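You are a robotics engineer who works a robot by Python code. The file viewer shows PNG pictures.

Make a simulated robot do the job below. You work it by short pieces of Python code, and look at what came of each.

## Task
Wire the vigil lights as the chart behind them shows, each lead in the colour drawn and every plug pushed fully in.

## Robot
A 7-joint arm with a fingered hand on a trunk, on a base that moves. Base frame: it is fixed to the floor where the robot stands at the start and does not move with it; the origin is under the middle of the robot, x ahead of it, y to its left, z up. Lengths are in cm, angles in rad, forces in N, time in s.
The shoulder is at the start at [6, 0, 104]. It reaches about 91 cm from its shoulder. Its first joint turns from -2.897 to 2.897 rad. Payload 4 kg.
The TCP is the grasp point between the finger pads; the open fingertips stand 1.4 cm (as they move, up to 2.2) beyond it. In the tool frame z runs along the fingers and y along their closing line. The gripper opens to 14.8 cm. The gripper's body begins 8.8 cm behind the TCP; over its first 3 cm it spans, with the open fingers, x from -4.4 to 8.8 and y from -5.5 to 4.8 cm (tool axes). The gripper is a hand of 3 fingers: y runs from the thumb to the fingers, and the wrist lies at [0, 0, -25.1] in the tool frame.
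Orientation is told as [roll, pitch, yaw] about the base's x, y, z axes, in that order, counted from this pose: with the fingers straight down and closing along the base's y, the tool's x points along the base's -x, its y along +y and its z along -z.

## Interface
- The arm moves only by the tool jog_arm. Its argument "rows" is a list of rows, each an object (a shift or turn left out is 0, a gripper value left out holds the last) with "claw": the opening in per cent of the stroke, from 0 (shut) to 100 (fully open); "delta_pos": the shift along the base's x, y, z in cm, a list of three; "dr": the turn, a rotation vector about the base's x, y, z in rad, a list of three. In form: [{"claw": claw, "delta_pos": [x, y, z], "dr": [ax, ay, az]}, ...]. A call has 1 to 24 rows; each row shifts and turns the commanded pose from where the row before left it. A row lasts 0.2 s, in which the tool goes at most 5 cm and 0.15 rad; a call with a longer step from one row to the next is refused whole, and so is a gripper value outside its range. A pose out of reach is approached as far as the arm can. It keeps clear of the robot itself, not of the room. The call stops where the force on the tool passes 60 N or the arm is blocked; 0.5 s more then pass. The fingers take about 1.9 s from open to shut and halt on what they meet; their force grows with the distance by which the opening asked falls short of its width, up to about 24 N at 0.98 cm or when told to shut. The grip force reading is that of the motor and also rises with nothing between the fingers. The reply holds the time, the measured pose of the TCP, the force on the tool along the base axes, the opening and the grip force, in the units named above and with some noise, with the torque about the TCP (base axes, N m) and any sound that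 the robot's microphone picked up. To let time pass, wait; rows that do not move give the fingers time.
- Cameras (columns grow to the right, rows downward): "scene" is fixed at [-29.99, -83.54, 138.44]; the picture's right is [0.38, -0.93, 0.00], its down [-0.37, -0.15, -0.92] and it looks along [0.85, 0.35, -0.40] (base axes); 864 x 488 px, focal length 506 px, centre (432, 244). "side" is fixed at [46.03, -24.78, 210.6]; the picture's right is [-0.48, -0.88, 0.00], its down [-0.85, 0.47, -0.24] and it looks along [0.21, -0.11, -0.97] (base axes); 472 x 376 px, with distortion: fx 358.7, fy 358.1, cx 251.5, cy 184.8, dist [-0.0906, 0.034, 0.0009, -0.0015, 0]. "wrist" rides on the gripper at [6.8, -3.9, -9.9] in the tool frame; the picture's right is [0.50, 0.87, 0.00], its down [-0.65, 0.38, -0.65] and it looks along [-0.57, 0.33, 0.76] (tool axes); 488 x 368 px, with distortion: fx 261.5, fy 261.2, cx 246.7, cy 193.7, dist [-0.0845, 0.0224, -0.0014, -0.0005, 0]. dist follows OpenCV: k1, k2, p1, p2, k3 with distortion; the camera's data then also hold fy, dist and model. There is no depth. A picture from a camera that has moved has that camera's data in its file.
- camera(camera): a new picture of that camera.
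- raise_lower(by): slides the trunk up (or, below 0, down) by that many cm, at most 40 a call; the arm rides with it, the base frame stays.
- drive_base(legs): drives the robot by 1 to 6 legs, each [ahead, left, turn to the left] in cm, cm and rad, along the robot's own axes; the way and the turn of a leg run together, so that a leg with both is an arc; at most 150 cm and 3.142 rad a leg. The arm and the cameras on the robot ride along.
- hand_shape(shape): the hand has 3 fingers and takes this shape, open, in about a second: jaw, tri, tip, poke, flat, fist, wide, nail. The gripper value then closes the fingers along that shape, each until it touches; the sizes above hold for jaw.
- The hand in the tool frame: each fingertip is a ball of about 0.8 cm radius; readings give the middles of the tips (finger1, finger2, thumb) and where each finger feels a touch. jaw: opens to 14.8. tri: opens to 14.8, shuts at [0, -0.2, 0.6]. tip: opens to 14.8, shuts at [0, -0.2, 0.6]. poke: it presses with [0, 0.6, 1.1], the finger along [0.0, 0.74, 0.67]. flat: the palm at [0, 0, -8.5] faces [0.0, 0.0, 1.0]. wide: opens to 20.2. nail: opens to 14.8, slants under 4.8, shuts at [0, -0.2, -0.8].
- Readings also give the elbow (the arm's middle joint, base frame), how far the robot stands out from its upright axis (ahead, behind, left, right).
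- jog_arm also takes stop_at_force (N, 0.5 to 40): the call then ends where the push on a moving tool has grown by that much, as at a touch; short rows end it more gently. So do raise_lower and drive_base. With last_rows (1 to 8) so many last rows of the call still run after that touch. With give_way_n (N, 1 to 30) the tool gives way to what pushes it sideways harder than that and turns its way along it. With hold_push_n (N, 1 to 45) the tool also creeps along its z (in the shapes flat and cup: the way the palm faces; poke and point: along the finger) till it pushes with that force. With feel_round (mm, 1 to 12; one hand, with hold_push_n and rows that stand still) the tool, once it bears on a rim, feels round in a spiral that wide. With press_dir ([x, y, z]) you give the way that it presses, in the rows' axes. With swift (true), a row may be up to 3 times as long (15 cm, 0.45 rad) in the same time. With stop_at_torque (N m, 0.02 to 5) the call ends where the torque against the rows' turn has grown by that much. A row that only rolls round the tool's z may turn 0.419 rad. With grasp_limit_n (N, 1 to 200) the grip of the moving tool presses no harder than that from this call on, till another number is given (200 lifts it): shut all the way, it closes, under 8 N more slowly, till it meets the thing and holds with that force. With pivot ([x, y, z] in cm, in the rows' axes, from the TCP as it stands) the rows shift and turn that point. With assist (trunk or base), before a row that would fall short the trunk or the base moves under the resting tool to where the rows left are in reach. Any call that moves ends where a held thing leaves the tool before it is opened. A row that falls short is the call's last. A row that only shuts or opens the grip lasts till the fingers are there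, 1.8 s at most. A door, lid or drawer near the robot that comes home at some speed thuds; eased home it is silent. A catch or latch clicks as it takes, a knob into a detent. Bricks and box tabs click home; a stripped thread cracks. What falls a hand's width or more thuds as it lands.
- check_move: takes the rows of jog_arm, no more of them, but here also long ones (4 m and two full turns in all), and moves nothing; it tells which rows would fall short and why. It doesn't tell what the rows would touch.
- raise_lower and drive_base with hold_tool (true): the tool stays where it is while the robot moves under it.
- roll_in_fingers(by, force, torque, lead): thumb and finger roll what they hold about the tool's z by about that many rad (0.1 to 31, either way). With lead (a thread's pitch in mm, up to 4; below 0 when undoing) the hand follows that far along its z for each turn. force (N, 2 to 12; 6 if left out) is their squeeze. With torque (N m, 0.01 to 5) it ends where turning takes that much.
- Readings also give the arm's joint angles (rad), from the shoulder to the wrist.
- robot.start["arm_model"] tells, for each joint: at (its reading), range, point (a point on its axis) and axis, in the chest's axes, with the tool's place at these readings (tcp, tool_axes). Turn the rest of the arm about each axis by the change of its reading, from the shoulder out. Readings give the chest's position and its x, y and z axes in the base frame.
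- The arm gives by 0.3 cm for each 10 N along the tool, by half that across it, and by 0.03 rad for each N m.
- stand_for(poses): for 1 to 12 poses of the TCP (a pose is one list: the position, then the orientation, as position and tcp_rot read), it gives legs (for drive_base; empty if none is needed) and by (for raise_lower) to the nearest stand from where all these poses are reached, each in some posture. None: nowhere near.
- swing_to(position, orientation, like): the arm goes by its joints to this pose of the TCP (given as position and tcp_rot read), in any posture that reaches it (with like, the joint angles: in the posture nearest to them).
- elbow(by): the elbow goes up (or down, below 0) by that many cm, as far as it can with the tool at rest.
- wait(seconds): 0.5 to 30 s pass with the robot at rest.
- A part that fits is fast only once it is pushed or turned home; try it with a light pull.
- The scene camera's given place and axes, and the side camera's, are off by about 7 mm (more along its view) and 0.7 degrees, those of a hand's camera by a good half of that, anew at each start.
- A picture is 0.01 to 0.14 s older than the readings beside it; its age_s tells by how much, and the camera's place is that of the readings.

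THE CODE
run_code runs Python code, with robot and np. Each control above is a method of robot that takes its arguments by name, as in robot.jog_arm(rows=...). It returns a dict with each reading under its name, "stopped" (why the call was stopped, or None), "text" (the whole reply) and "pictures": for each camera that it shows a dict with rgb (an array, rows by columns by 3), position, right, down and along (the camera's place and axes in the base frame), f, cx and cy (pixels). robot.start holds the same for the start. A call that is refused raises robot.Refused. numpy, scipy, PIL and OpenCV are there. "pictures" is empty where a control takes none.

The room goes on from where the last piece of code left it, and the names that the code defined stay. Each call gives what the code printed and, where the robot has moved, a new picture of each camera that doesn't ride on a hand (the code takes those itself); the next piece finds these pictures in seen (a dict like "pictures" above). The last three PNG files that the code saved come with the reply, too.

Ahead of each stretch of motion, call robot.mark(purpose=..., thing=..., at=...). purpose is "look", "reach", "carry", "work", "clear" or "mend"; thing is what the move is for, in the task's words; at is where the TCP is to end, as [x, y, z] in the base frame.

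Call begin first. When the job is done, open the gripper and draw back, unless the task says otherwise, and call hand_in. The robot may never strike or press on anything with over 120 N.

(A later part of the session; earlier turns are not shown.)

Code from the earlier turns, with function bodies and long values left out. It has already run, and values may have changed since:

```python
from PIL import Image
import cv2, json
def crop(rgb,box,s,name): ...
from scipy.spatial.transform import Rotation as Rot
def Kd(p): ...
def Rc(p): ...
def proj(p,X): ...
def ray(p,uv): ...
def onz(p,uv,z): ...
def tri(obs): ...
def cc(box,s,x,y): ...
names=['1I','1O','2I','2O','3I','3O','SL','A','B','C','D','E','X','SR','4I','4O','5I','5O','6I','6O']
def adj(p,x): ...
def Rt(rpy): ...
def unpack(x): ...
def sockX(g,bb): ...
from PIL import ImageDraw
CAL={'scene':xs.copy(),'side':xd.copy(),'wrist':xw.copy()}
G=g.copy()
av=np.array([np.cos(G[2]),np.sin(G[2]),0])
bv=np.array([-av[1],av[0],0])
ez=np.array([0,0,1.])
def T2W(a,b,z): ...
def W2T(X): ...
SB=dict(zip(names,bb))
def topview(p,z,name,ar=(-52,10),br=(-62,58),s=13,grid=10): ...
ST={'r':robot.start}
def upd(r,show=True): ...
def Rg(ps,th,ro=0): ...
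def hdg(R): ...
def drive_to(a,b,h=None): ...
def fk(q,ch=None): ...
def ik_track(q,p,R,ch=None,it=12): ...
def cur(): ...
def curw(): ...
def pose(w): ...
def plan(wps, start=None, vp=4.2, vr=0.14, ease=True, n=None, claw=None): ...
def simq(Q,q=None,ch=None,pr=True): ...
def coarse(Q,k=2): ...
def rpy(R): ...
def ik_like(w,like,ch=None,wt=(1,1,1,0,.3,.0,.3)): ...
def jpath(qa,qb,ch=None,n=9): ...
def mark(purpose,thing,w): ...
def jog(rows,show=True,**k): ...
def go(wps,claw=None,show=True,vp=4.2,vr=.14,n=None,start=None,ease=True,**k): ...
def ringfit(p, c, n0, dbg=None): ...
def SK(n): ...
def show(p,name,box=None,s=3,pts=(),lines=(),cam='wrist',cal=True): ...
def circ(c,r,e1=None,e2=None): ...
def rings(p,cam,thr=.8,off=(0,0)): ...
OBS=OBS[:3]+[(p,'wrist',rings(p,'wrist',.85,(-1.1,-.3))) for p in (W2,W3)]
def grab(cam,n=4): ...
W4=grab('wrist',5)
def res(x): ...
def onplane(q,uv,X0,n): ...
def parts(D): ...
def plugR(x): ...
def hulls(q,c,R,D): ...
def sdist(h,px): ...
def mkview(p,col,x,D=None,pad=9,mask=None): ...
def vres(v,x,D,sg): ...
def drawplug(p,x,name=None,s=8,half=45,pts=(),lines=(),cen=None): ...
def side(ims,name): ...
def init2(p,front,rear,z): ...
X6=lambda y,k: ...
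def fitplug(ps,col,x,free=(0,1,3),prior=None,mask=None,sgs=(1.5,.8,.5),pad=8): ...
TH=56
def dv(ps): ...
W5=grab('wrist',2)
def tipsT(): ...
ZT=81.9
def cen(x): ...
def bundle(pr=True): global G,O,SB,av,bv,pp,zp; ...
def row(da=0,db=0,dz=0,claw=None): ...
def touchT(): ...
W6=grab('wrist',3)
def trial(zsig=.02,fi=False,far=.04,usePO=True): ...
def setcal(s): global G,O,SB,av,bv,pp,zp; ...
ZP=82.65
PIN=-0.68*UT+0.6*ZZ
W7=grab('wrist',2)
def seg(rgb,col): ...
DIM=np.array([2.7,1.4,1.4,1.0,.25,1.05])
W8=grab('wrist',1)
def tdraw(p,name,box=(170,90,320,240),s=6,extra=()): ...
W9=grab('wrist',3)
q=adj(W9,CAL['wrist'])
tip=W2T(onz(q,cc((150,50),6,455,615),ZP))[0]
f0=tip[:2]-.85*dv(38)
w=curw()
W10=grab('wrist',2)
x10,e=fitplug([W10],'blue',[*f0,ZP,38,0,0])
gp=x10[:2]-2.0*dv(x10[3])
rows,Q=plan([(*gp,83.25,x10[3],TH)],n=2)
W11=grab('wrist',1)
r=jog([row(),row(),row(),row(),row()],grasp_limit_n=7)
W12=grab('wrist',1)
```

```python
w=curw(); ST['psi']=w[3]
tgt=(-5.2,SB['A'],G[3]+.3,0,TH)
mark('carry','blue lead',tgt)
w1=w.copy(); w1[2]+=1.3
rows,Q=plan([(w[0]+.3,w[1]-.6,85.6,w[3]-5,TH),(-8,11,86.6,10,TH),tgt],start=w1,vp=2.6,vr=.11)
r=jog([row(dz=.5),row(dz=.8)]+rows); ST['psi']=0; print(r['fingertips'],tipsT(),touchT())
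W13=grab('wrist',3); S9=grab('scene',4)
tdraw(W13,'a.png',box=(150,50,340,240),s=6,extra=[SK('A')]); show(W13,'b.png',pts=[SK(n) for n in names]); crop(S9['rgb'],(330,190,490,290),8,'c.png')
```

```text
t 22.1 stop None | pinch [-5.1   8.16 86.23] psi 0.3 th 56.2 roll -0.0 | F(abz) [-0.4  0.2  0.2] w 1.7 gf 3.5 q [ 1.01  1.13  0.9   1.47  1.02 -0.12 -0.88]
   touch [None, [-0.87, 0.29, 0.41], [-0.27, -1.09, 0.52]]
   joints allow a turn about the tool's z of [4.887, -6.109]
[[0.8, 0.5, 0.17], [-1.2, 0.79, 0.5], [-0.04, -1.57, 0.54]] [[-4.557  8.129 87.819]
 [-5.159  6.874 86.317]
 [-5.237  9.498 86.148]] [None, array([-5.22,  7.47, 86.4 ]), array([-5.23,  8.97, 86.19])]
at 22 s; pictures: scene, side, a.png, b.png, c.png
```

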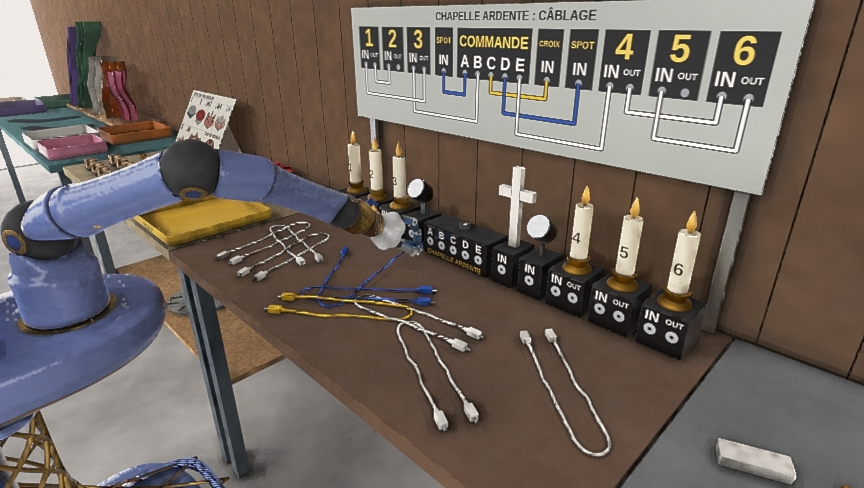

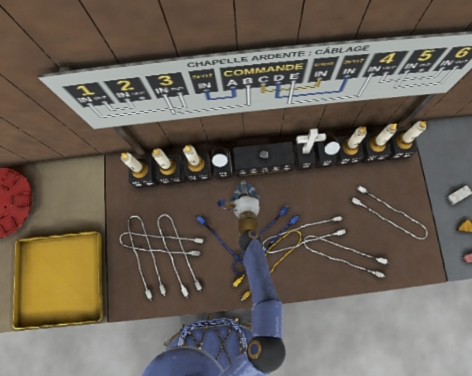

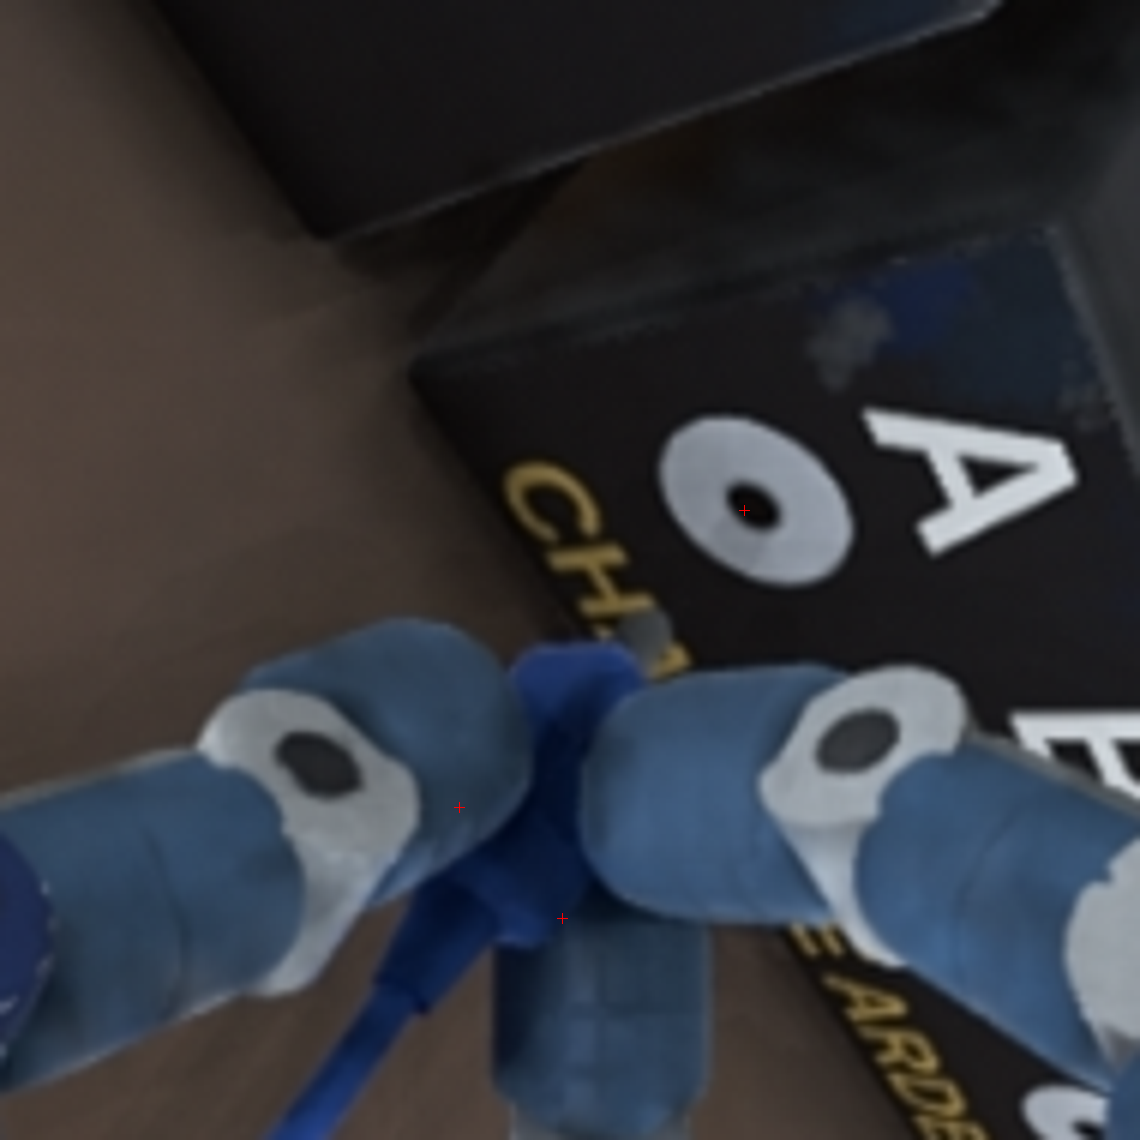

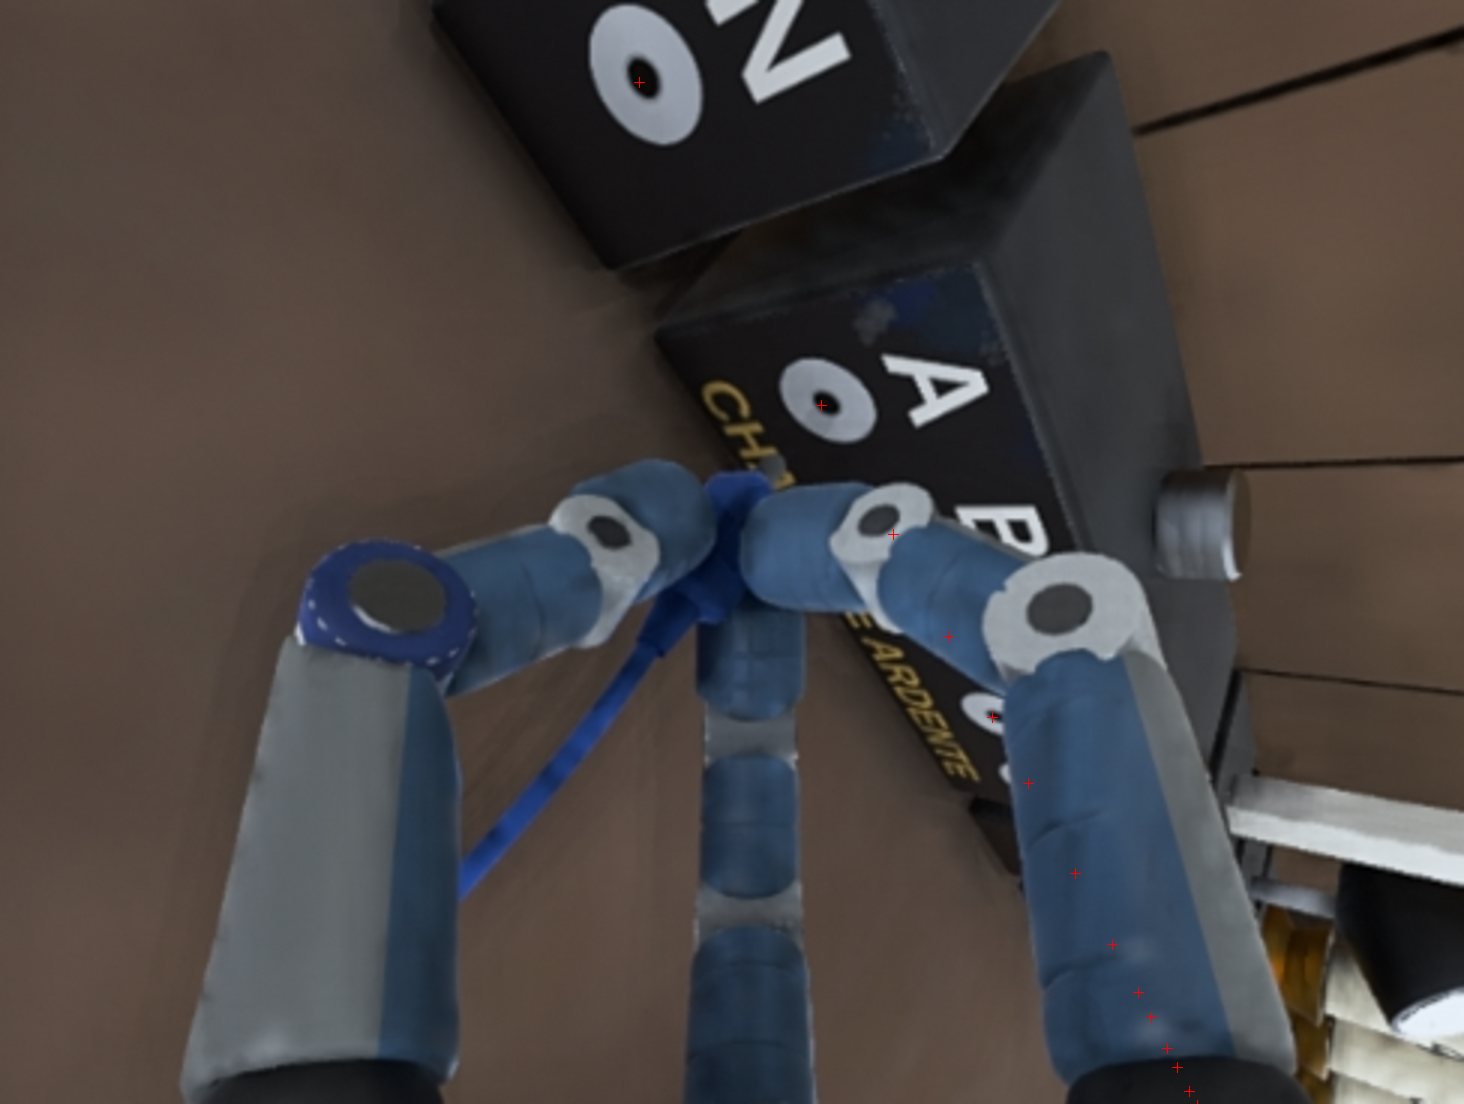

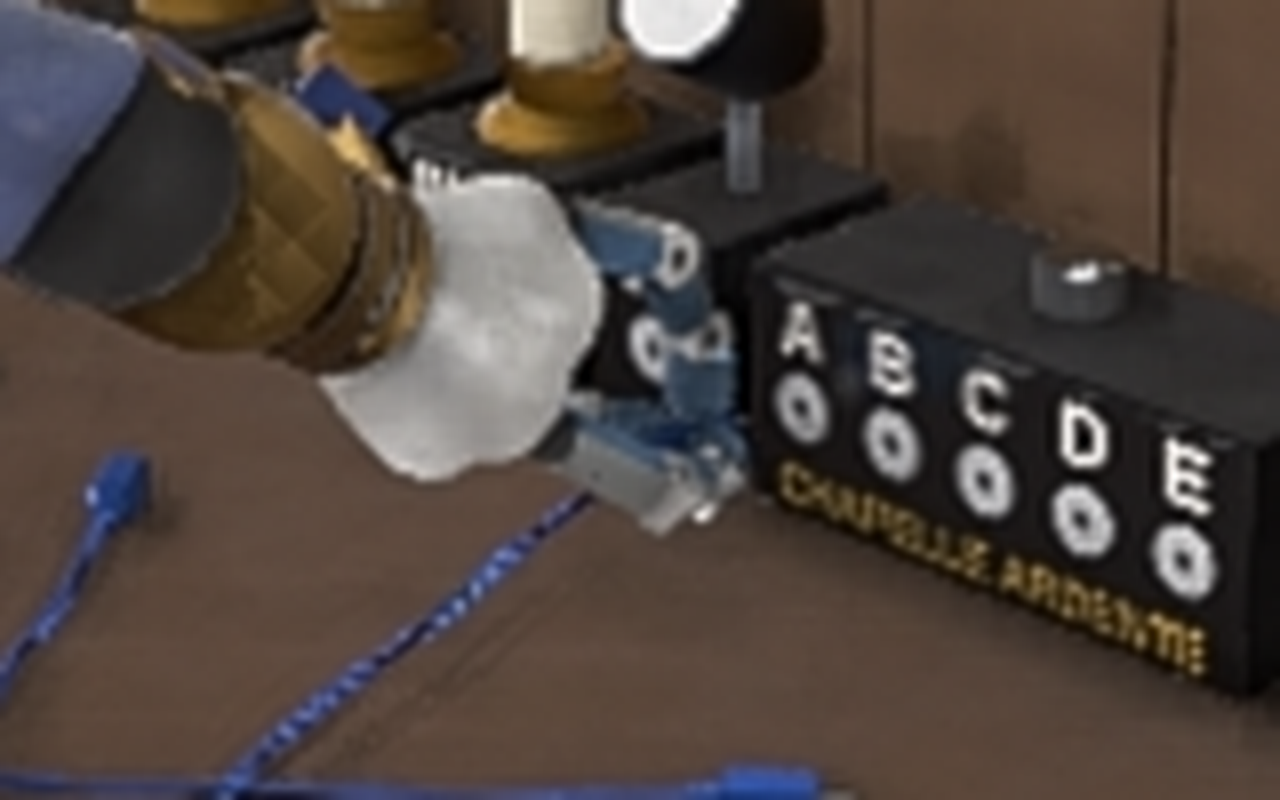

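```python
def addview(p,thr=.85):
    o=rings(p,'wrist',thr); OBS.append((p,'wrist',o)); q=adj(p,CAL['wrist']); print({n:(W2T(onplane(q,o[n],T2W(0,0,0),av))-[0,SB[n],G[3]])[1:].round(2).tolist() for n in o})
addview(W9); addview(W13)
s2=trial(.05); setcal(s2); print(G,curw(),touchT())
def zoom(p,cen,half=32,s=14,x=None,grid=5):
    box=(cen[0]-half,cen[1]-half,cen[0]+half,cen[1]+half); rgb=(255*(p['rgb']/255.)**.65).astype('u1')
    im=Image.fromarray(rgb).crop(box).resize((2*half*s,2*half*s),Image.BICUBIC); dr=ImageDraw.Draw(im,'RGBA')
    for u in range(-(-box[0]//grid)*grid,box[2],grid): dr.line([((u-box[0]+.5)*s,0),((u-box[0]+.5)*s,6)],fill='yellow'); dr.text(((u-box[0]+.5)*s-8,7),str(u),fill='yellow')
    for v in range(-(-box[1]//grid)*grid,box[3],grid): dr.line([(0,(v-box[1]+.5)*s),(6,(v-box[1]+.5)*s)],fill='yellow'); dr.text((8,(v-box[1]+.5)*s-5),str(v),fill='yellow')
    if x is not None:
        for h in hulls(adj(p,CAL['wrist']),T2W(*x[:3]),plugR(x),DIM): u=(np.r_[h,h[:1]]-box[:2]+.5)*s-.5; dr.line([tuple(v) for v in u],fill=(255,0,255,200))
    return im
def tool_of(p): r=p['state']; return np.array(r['position']),Rt(r['tcp_rot'])
def transfer(x,pa,pb):
    (p1,R1),(p2,R2)=(tool_of(pa) if isinstance(pa,dict) else pa),(tool_of(pb) if isinstance(pb,dict) else pb)
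    c=p2+R2@R1.T@(T2W(*x[:3])-p1); R=R2@R1.T@plugR(x); e=Rot.from_matrix(np.c_[av,bv,ez].T@R).as_euler('ZYX',degrees=True); return np.r_[W2T(c),e[0],-e[1],e[2]]
x12,e=fitplug([W12],'blue',x10,sgs=(.8,.5),pad=5); print(x12,e)
x13=transfer(x12,W12,W13); print(x13)
side([zoom(W12,(238,185),42,9,x12),zoom(W13,(238,185),42,9,x13)],'a.png')
```

```text
{'3I': [-0.04, 0.06], '3O': [-0.02, 0.07]}
{'SL': [0.03, 0.15], 'A': [0.07, 0.18]}
cost 46.4 {'ring0': 0.6, 'ring1': 0.6, 'ring2': 0.6, 'ring3': 0.6, 'ring4': 0.3, 'ring5': 0.0, 'ring6': 0.0, 'ring7': 0.3, 'ring8': 0.8, 'plS': 5.2, 'plD': 8.2, 'plW': 4.2, 'PO': 0.7, 'xs': 3.3, 'xd': 1.9, 'xw': 4.6, 'z': 0.0, 'pitch': 0.2, 'nu': 14.4, 'it': 0.0}
  xw [-0.113 -0.552 -0.665  0.003 -0.004  0.001] zp,g [ 82.652  75.843 -45.644  -0.399  85.9  ] it [-0. -0.  0.] pitch 15.999713299281762 nu0 [-0.    -0.006 -0.001]
[ 75.843 -45.644  -0.399  85.9  ] [-5.132  8.188 86.231  0.279 56.202 -0.026] [None, array([-5.25,  7.5 , 86.4 ]), array([-5.26,  9.  , 86.19])]
[-11.677  20.779  82.65   46.524   0.      0.   ] 0.1293954108365988
[-3.465  8.46  86.04   1.315  0.034 -0.359]
at 22 s; pictures: a.png
```

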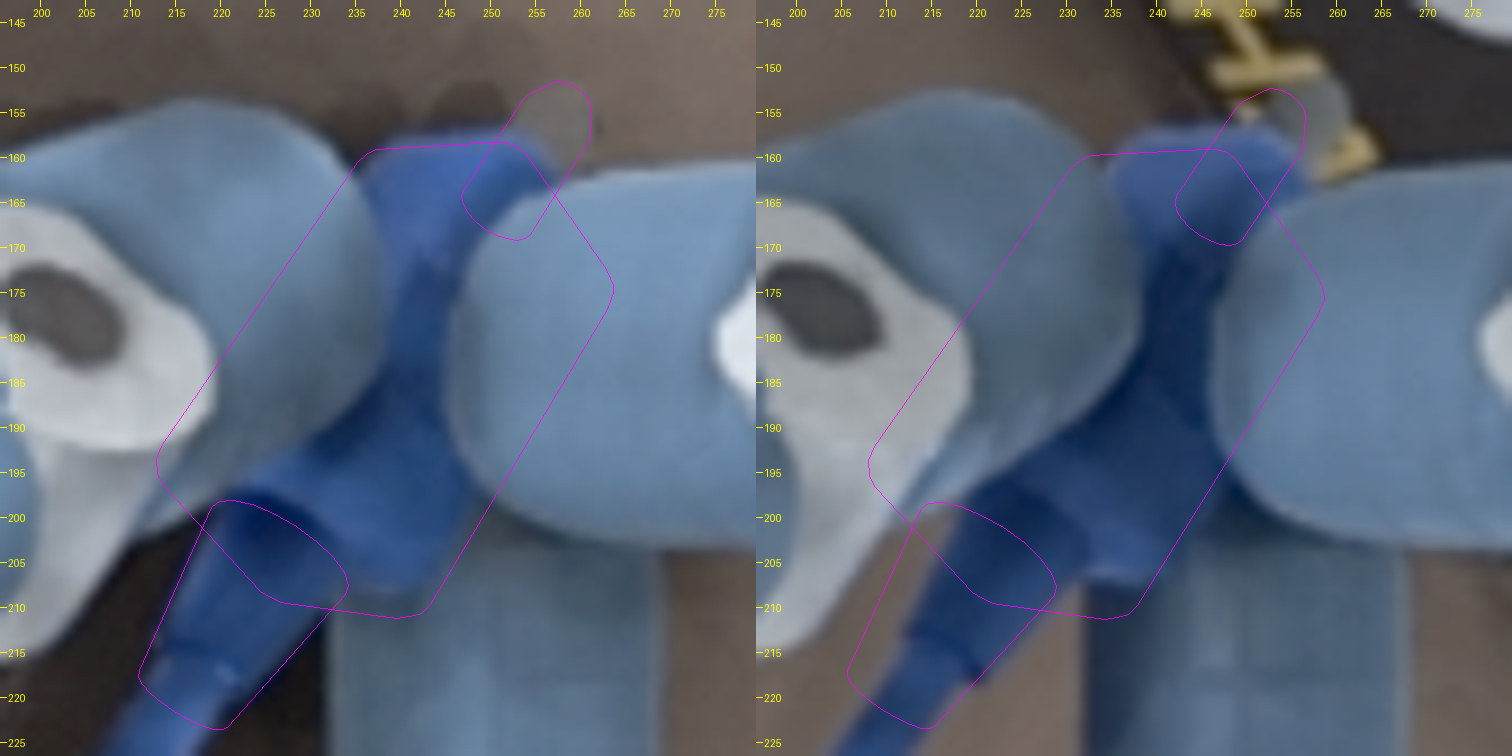

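```python
for nm,p in [('W4',W4),('W5',W5),('W6',W6),('W7',W7),('W8',W8),('W9',W9),('W10',W10),('W11',W11),('W12',W12),('W13',W13)]:
    p_,R_=tool_of(p); print(nm,R_.T@(p['position']-p_),Rot.from_matrix((Rc(p)@R_)@(Rc(W4)@tool_of(W4)[1]).T).as_rotvec(),np.ptp(np.array(p['all']),axis=0))
a1=robot.camera(camera='wrist'); print(a1.keys(), a1['pictures']['wrist']['position'],W13['position'])
r=upd(robot.wait(seconds=.5)); print(r['fingertips'],touchT()); W14=grab('wrist',3); p_,R_=cur(); print(W14['position'],R_.T@(W14['position']-p_))
```

```text
W4 [ 6.727 -3.961 -9.815] [0. 0. 0.] [0. 0. 0.]
W5 [ 6.874 -4.041 -9.873] [ 0.    -0.003  0.002] [0. 0. 0.]
W6 [ 6.762 -3.955 -9.888] [-0.005 -0.001 -0.   ] [0.1  0.03 0.09]
W7 [ 6.808 -3.839 -9.899] [0.001 0.001 0.002] [0. 0. 0.]
W8 [ 6.773 -4.113 -9.989] [-0.002 -0.    -0.002] [0. 0. 0.]
W9 [ 6.688 -3.865 -9.706] [-0.001 -0.001  0.   ] [0. 0. 0.]
W10 [ 6.891 -3.992 -9.719] [ 0.001 -0.001 -0.001] [0. 0. 0.]
W11 [ 6.68  -4.152 -9.844] [-0.001 -0.002 -0.001] [0. 0. 0.]
W12 [ 6.691 -4.154 -9.844] [ 0.    -0.003 -0.001] [0. 0. 0.]
W13 [ 6.937 -3.931 -9.949] [-0.001 -0.     0.003] [0. 0. 0.]
dict_keys(['stopped', 'text', 'taken', 'pictures']) [ 71.26 -27.4   96.02] [ 71.26 -27.4   96.02]
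t 22.6 stop None | pinch [-5.13  8.19 86.24] psi 0.4 th 56.1 roll -0.1 | F(abz) [-0.2  0.8  0.6] w 1.69 gf 3.5 q [ 1.02  1.13  0.9   1.48  1.01 -0.13 -0.88]
   mean force [0.14, 0.25, 0.06]
   touch [None, [-0.91, 0.18, 0.43], [-0.3, -1.1, 0.61]]
[[1.06, 0.6, 0.33], [-1.33, 0.68, 0.5], [0.04, -1.59, 0.56]] [None, array([-5.28,  7.57, 86.32]), array([-5.2 ,  8.99, 86.13])]
[ 71.26 -27.39  96.01] [ 6.921 -3.943 -9.946]
at 23 s; pictures: scene, side
```

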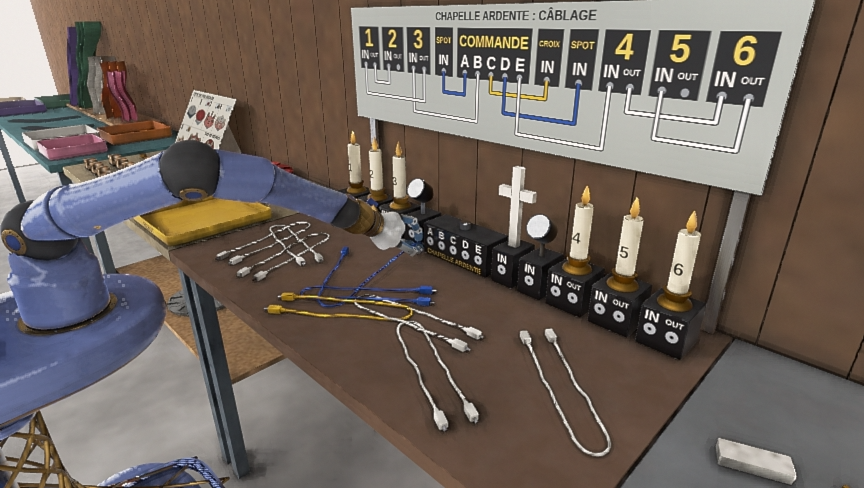

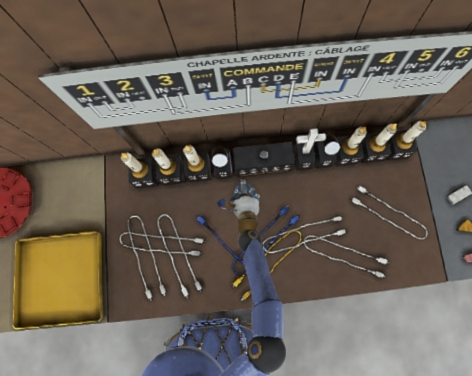

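```python
_l=[W4,W5,W6,W7,W8,W9,W10,W11,W13]
MT=np.mean([tool_of(p)[1].T@(p['position']-tool_of(p)[0]) for p in _l],0); MR=Rot.from_matrix([Rc(p)@tool_of(p)[1] for p in _l]).mean().as_matrix(); print(MT)
def tool_of(p): R=Rc(p).T@MR; return p['position']-R@MT,R
DIM=np.array([2.62,1.4,1.4,1.0,.25,1.0])
_seg=seg
def seg(rgb,col):
    body,anyp,fing=_seg(rgb,col)
    if ST.get('held'):
        f2=np.zeros_like(fing); f2[203:,231:272]=True; f2[196:,236:247]=True
        raw=cv2.erode(fing.astype('u1'),np.ones((3,3)))>0
        body=np.where(f2&raw,0,body); anyp=np.where(f2&raw,0,anyp); fing=fing&~f2
    return body,anyp,fing
def toolw(p):
    p_,R_=tool_of(p); return np.r_[W2T(p_+R_@PIN),hdg(R_)]
def fitheld(p,col,x=None,pr=True):
    p_,R_=tool_of(p); r=p['state']; t=r.get('touch') or [None]*3; w=toolw(p)
    mid=p_+R_@((np.array(t[1])+t[2])/2 if t[1] and t[2] else (np.array(r['fingertips'][1])+r['fingertips'][2])/2)
    if x is None:
        x=np.r_[W2T(mid)+[*(1.9*dv(w[3])),-.3],w[3],w[4]-ST.get('thg',TH),0]
    def prior(z):
        R=plugR(z); v=R.T@(mid-T2W(*z[:3])); return np.array([v[1]/.02,(v[2]-.3)/.3,((z[3]-w[3]+180)%360-180)/2.5,(z[4]-x[4])/8])
    ST['held']=True
    try: xx,e=fitplug([p],col,x,free=(0,1,2,3,4),prior=prior,sgs=(1.5,.8,.5),pad=6)
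    finally: ST['held']=False
    v=plugR(xx).T@(mid-T2W(*xx[:3]))
    if pr: print('plug',xx.round(2),'rms %.2f'%e,'pinch in plug',v.round(2))
    return xx
def sockin(p,n):
    q=adj(p,CAL['wrist']); uv,sc=ringfit(q,SK(n),n)
    if uv is None: return None,0
    return W2T(onplane(q,uv,T2W(0,0,0),av)),sc
def pintip(x): return W2T(T2W(*x[:3])+plugR(x)@[DIM[3],0,0])
ST['held']=True; x12,e=fitplug([W12],'blue',x12,sgs=(.8,.5),pad=5); ST['held']=False
print('from table',transfer(x12,W12,W14).round(2))
x14=fitheld(W14,'blue'); print('pin',pintip(x14),'socket',sockin(W14,'A'),toolw(W14),curw())
side([zoom(W12,(238,185),42,9,x12),zoom(W14,(238,185),42,9,x14)],'a.png')
```

```text
[ 6.793 -3.983 -9.853]
from table [-3.34  8.43 86.34  1.1  -0.13 -0.4 ]
plug [-3.09  8.22 85.89 -2.2  -1.97  0.  ] rms 0.17 pinch in plug [-2.17  0.    0.42]
pin [-2.088  8.186 85.857] socket (array([-0.   ,  8.022, 85.957]), 0.9281602501869202) [-5.131  8.215 86.406  0.383 56.128 -0.147] [-5.134  8.186 86.241  0.393 56.083 -0.15 ]
at 23 s; pictures: a.png
```

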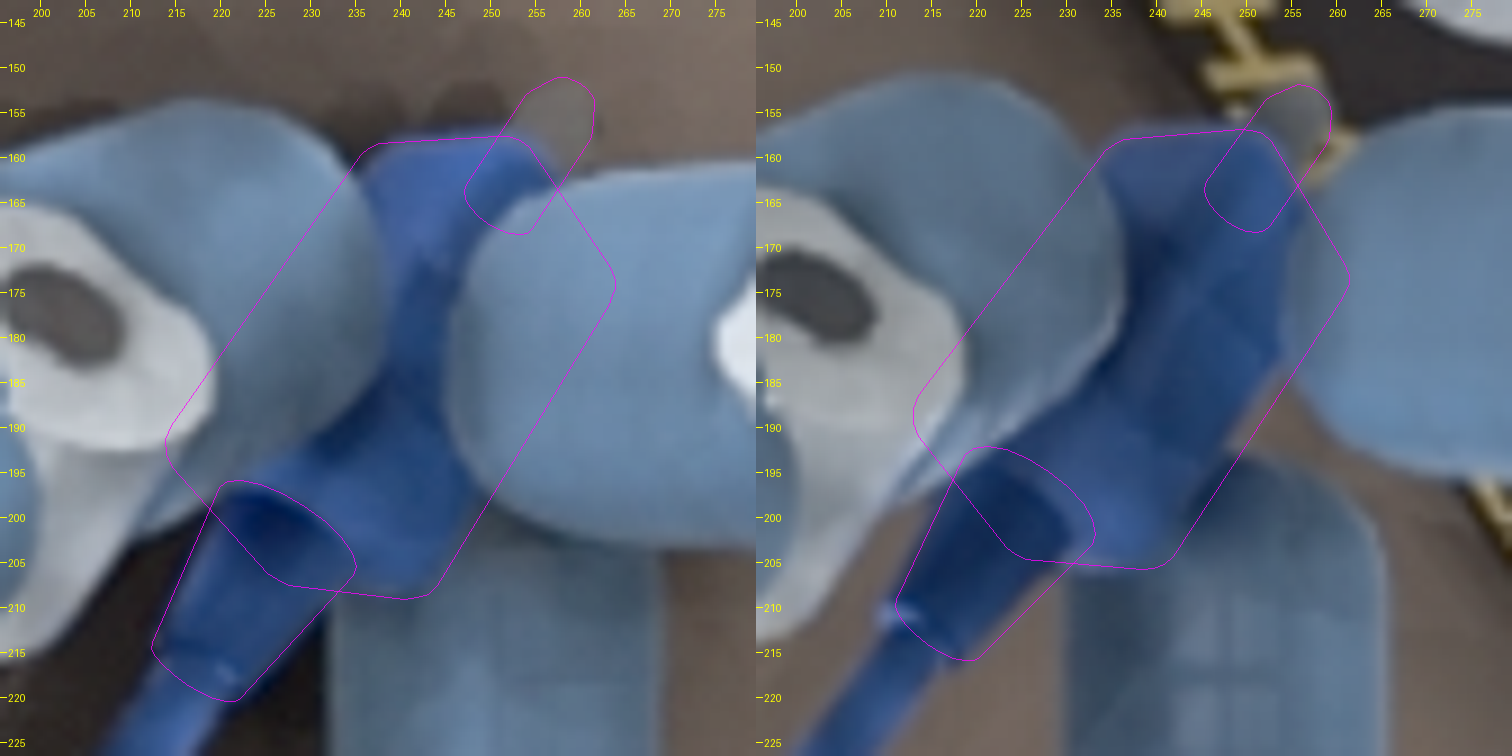

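```python
mark('work','blue lead',(-2.0,SB['A'],G[3]+.3,0,TH))
r=jog([row(.7,-.15,0),row(.7,-.07,0),row(.4,0,0)]); print(r['fingertips'],touchT())
W15=grab('wrist',3); x15=fitheld(W15,'blue'); print('pin',pintip(x15),'socket',sockin(W15,'A'),toolw(W15),curw())
im=zoom(W15,(245,175),45,10,x15); im.save('a.png')
```

```text
t 23.6 stop None | pinch [-3.52  7.74 86.21] psi -0.1 th 56.2 roll -0.1 | F(abz) [-0.2  0.4 -0.5] w 1.7 gf 3.3 q [ 0.93  1.12  0.8   1.39  1.08 -0.06 -0.87]
   touch [None, [-0.81, 0.21, 0.56], [-0.23, -1.1, 0.66]]
   joints allow a turn about the tool's z of [4.887, -5.061]
[[1.06, 0.6, 0.33], [-1.33, 0.68, 0.5], [0.04, -1.59, 0.56]] [None, array([-3.51,  7.15, 86.3 ]), array([-3.51,  8.57, 86.12])]
plug [-1.58  7.97 86.18  0.85  5.31  0.  ] rms 0.22 pinch in plug [-1.98  0.    0.39]
pin [-0.588  7.988 86.272] socket (array([ 0.   ,  7.913, 85.929]), 0.7092499732971191) [-3.609  7.819 86.387 -0.121 56.16  -0.125] [-3.522  7.735 86.211 -0.106 56.151 -0.136]
at 24 s; pictures: scene, side, a.png
```

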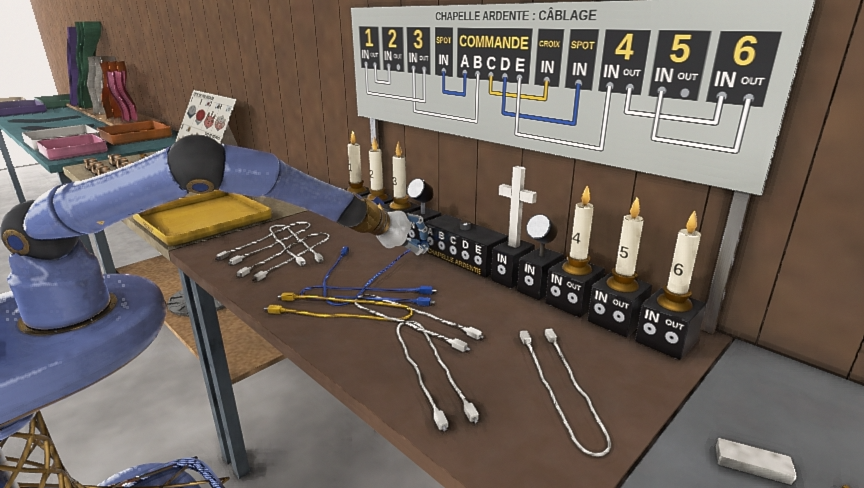

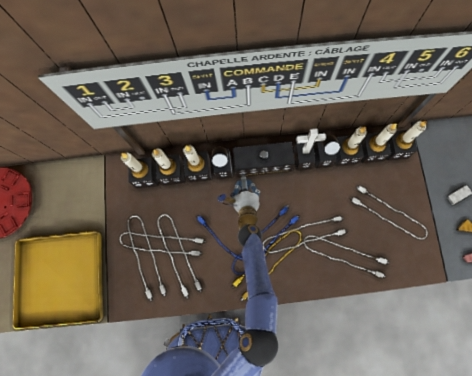

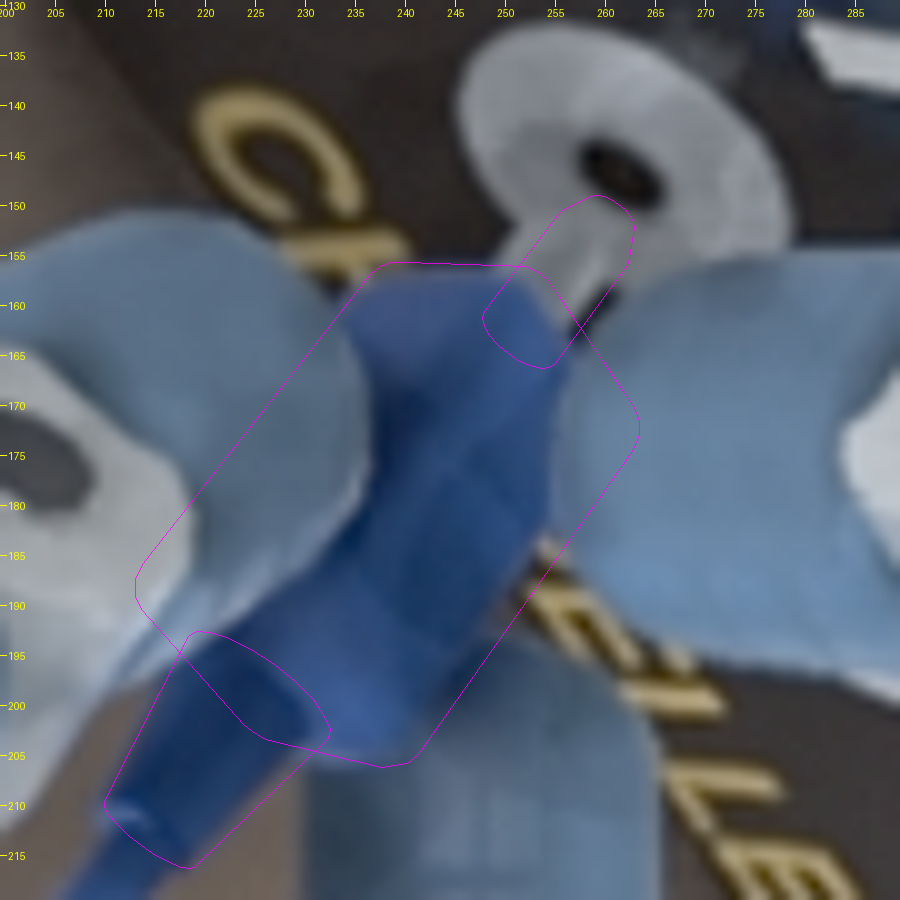

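```python
x15=transfer(x14,W14,W15); print(pintip(x15))
r=jog([row(.15) for i in range(12)],stop_at_force=5); print(r['text']); print(touchT())
W16=grab('wrist',3); x16=transfer(x14,W14,W16); print(pintip(x16),toolw(W16))
im=zoom(W16,(245,175),45,10,x16); im.save('a.png')
```

```text
[-0.566  7.764 85.84 ]
t 26.4 stop None | pinch [-1.71  7.7  86.13] psi -0.0 th 56.1 roll -0.1 | F(abz) [-1.4 -0.1  0.4] w 1.73 gf 2.7 q [ 0.82  1.09  0.64  1.3   1.14  0.02 -0.82]
   touch [None, [-0.97, 0.26, 0.53], [-0.28, -1.11, 0.5]]
   joints allow a turn about the tool's z of [4.014, -6.109]
clock: 26.4
position: [77.15, -37.84, 87.03]
tcp_rot: [0.641, 0.801, -2.737]
contact_force: [-1.3, 0.4, 0.4]
torque: [0.07, 0.03, 0.01]
width: 1.73
grasp_force: 2.7
shape: jaw
fingertips: [[1.06, 0.6, 0.33], [-1.22, 0.55, 0.52], [0.0, -1.48, 0.46]]
touch: [-, [-0.97, 0.26, 0.53], [-0.28, -1.11, 0.5]]
joint angles: [0.815, 1.093, 0.644, 1.302, 1.145, 0.024, -0.817]
elbow: [33.12, -15.16, 117.01]
joints allow a turn about the tool's z of: [4.014, -6.109]
trunk travel left (down, up): [-47.5, 11.5]
robot x, y, heading: [14.39, 14.93, -0.39]
stands out: [80.2, 33.2, 32.1, 30.5]
chest position: [14.41, 14.94, 104.08]
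chest axes: [[0.9245, -0.3813, -0.0001], [0.3813, 0.9245, -0.0001], [0.0001, 0.0, 1.0]]
[None, array([-1.78,  6.99, 86.15]), array([-1.85,  8.52, 86.09])]
[ 1.326  7.637 85.625] [-1.718  7.689 86.168 -0.072 56.225 -0.055]
at 27 s; pictures: scene, side, a.png
```

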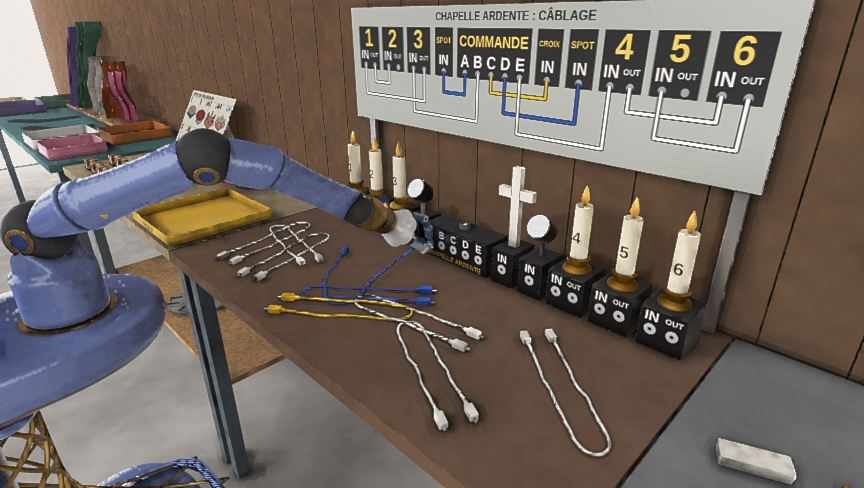

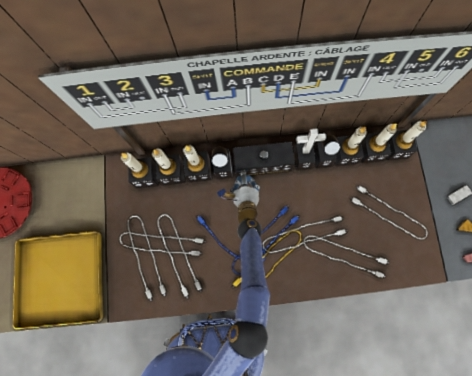

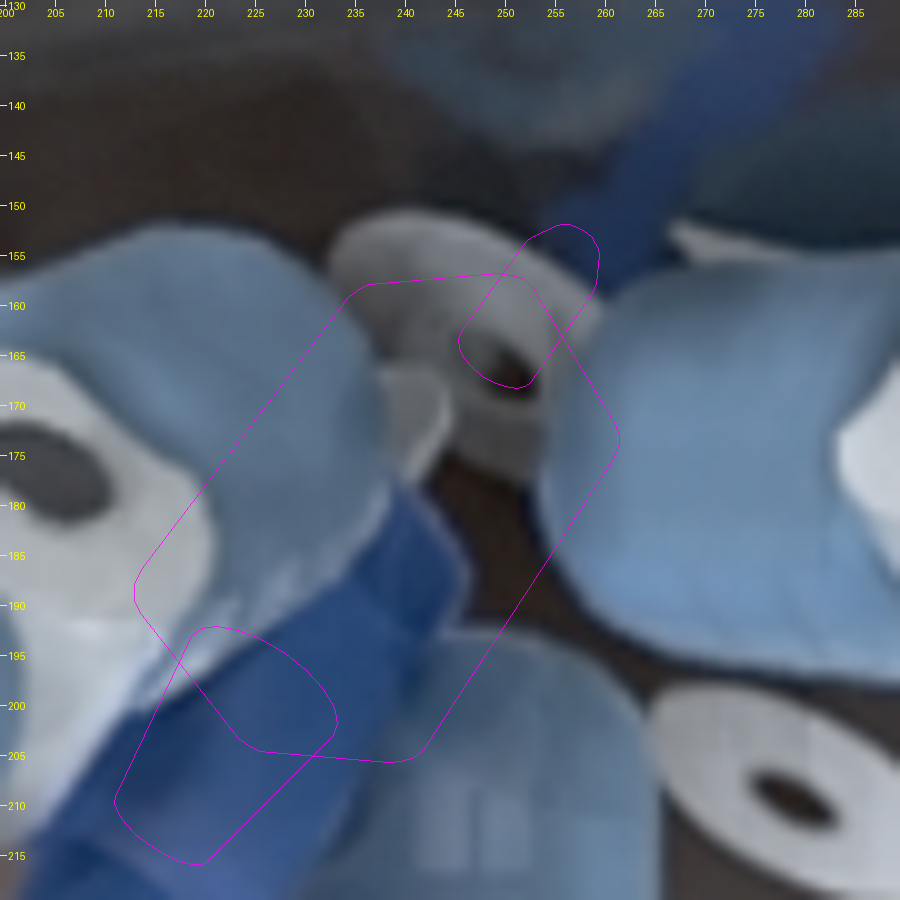

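```python
x16=fitheld(W16,'blue',np.array([-1.0,7.75,85.7,0,-5,0])); print(pintip(x16))
zoom(W16,(232,195),60,8,x16).save('a.png'); show(W16,'b.png',pts=[SK(n) for n in names])
crop(grab('scene',4)['rgb'],(370,200,470,280),10,'c.png')
```

```text
plug [-0.88  7.68 85.38  0.21 -2.71  0.  ] rms 0.28 pinch in plug [-0.99  0.07  0.73]
[ 0.123  7.682 85.333]
at 27 s; pictures: a.png, b.png, c.png
```

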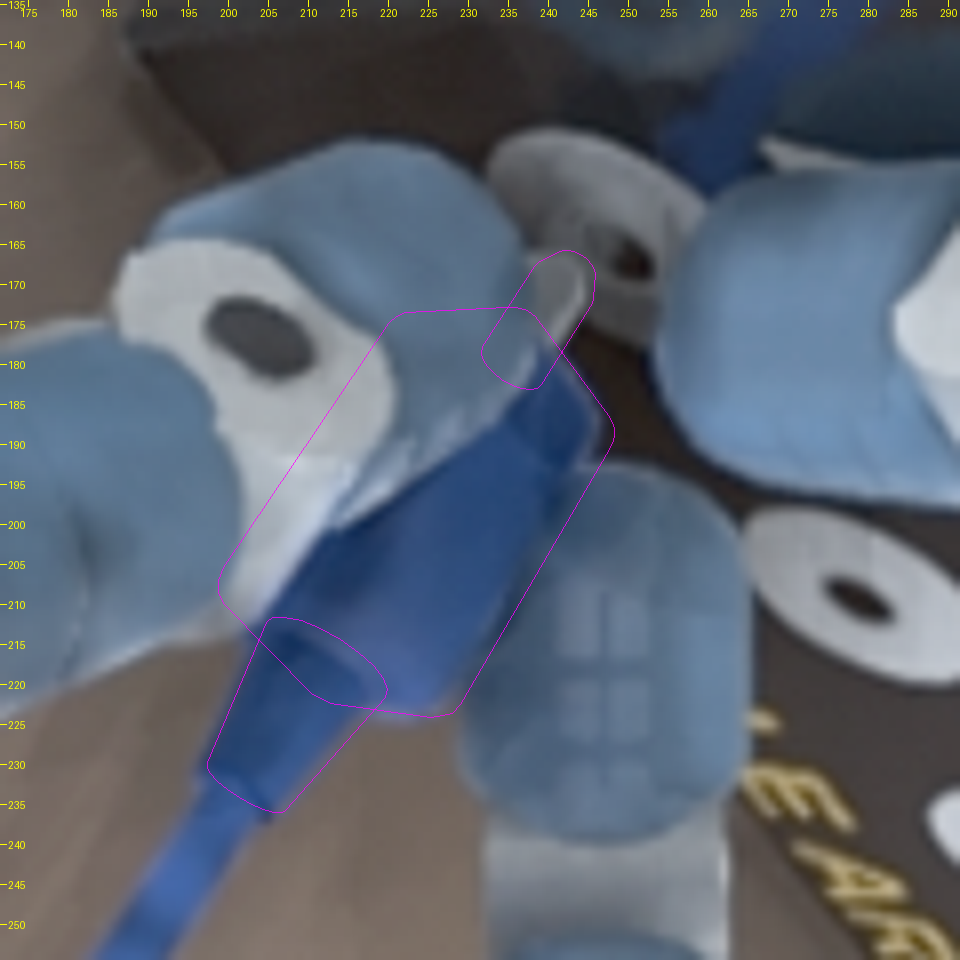

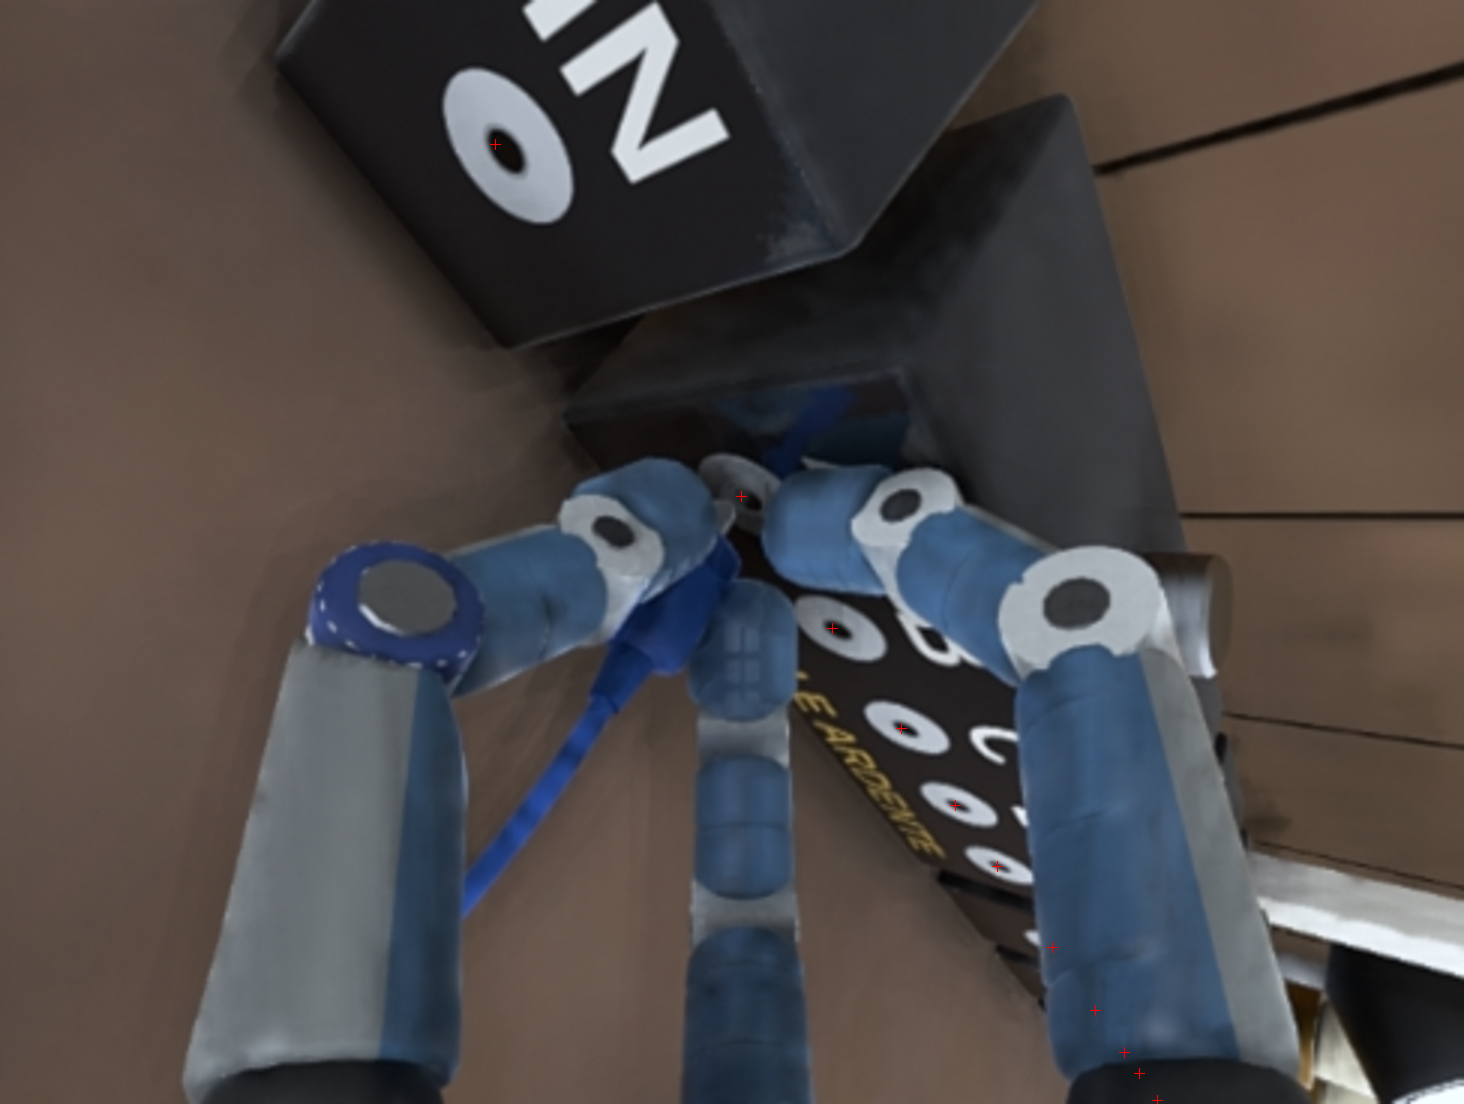

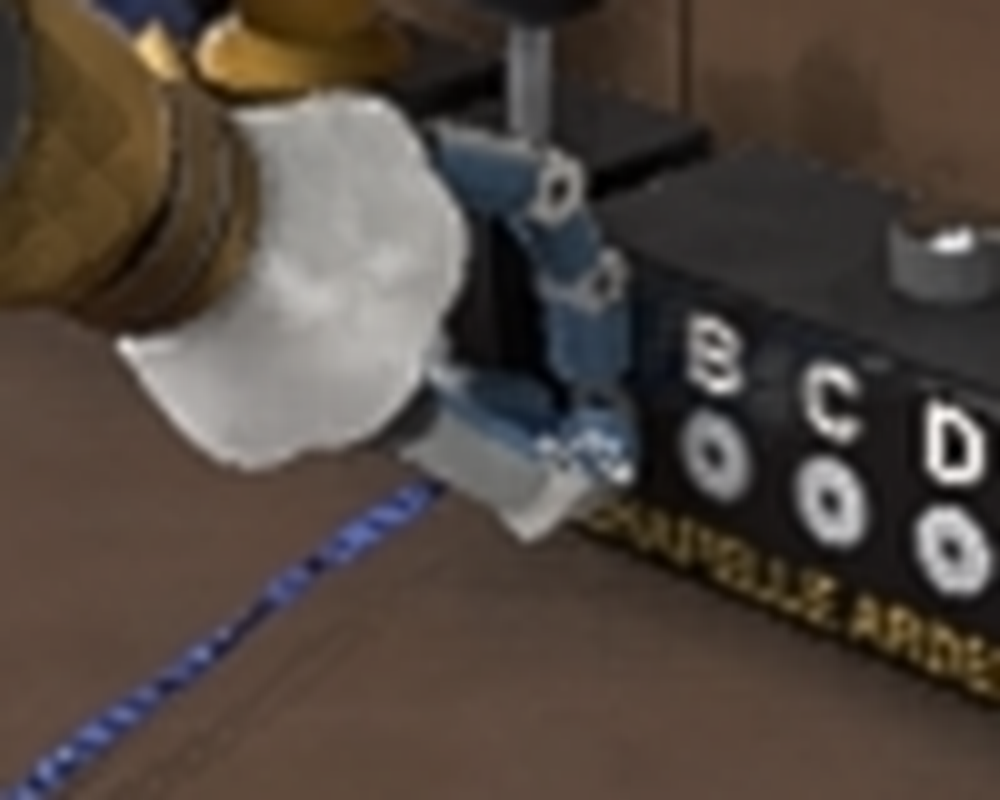

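```python
addview(W16,.8); s2=trial(.05); setcal(s2)
x16=fitheld(W16,'blue',x16); print(pintip(x16),sockin(W16,'B'),toolw(W16))
mark('mend','blue lead',(-7.5,8,83.3,0,TH))
ST['psi']=0
r=go([(-3.2,7.8,86.0,0,TH),(-6.5,8,84.4,0,TH),(-7.5,8,83.35,0,TH)],vp=1.2); print(r['fingertips'],touchT())
W17=grab('wrist',2); x17=fitheld(W17,'blue',transfer(x16,W16,W17)); zoom(W17,(232,195),60,8,x17).save('a.png')
```

```text
{'SL': [-0.14, 0.15], 'B': [-0.04, 0.17], 'C': [0.05, 0.14], 'D': [0.12, 0.15], 'E': [0.18, 0.14]}
cost 63.3 {'ring0': 1.0, 'ring1': 1.0, 'ring2': 1.0, 'ring3': 1.6, 'ring4': 0.8, 'ring5': 0.1, 'ring6': 0.0, 'ring7': 0.2, 'ring8': 1.3, 'ring9': 4.5, 'plS': 5.0, 'plD': 8.4, 'plW': 4.0, 'PO': 0.7, 'xs': 3.2, 'xd': 1.6, 'xw': 5.5, 'z': 0.1, 'pitch': 0.6, 'nu': 22.7, 'it': 0.0}
  xw [-0.18  -0.537 -0.78   0.003 -0.006  0.001] zp,g [ 82.667  75.805 -45.646  -0.398  85.947] it [-0. -0.  0.] pitch 15.995978003816832 nu0 [ 0.004 -0.013 -0.008]
plug [-0.9   7.74 85.4   0.47 -2.23  0.  ] rms 0.27 pinch in plug [-0.92  0.03  0.72]
[ 0.098  7.751 85.357] (array([-0.   ,  3.981, 86.064]), 0.9045583009719849) [-1.68   7.706 86.168 -0.102 56.225 -0.055]
t 28.5 stop None | pinch [-7.51  8.21 83.25] psi 0.2 th 55.9 roll 0.1 | F(abz) [ 0.8 -0.3  0.1] w 1.63 gf 2.7 q [ 1.14  1.28  1.07  1.56  0.9  -0.26 -0.95]
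   touch [None, [-0.94, 0.27, 0.54], [-0.16, -1.04, 0.51]]
   joints allow a turn about the tool's z of [4.887, -6.109]
[[0.98, 0.59, 0.41], [-1.02, 0.71, 0.56], [0.0, -1.48, 0.46]] [None, array([-7.55,  7.5 , 83.28]), array([-7.57,  9.03, 83.32])]
plug [-6.69  8.25 82.51 -1.09 -1.56  0.18] rms 0.30 pinch in plug [-0.85  0.07  0.72]
at 28 s; pictures: scene, side, a.png
```

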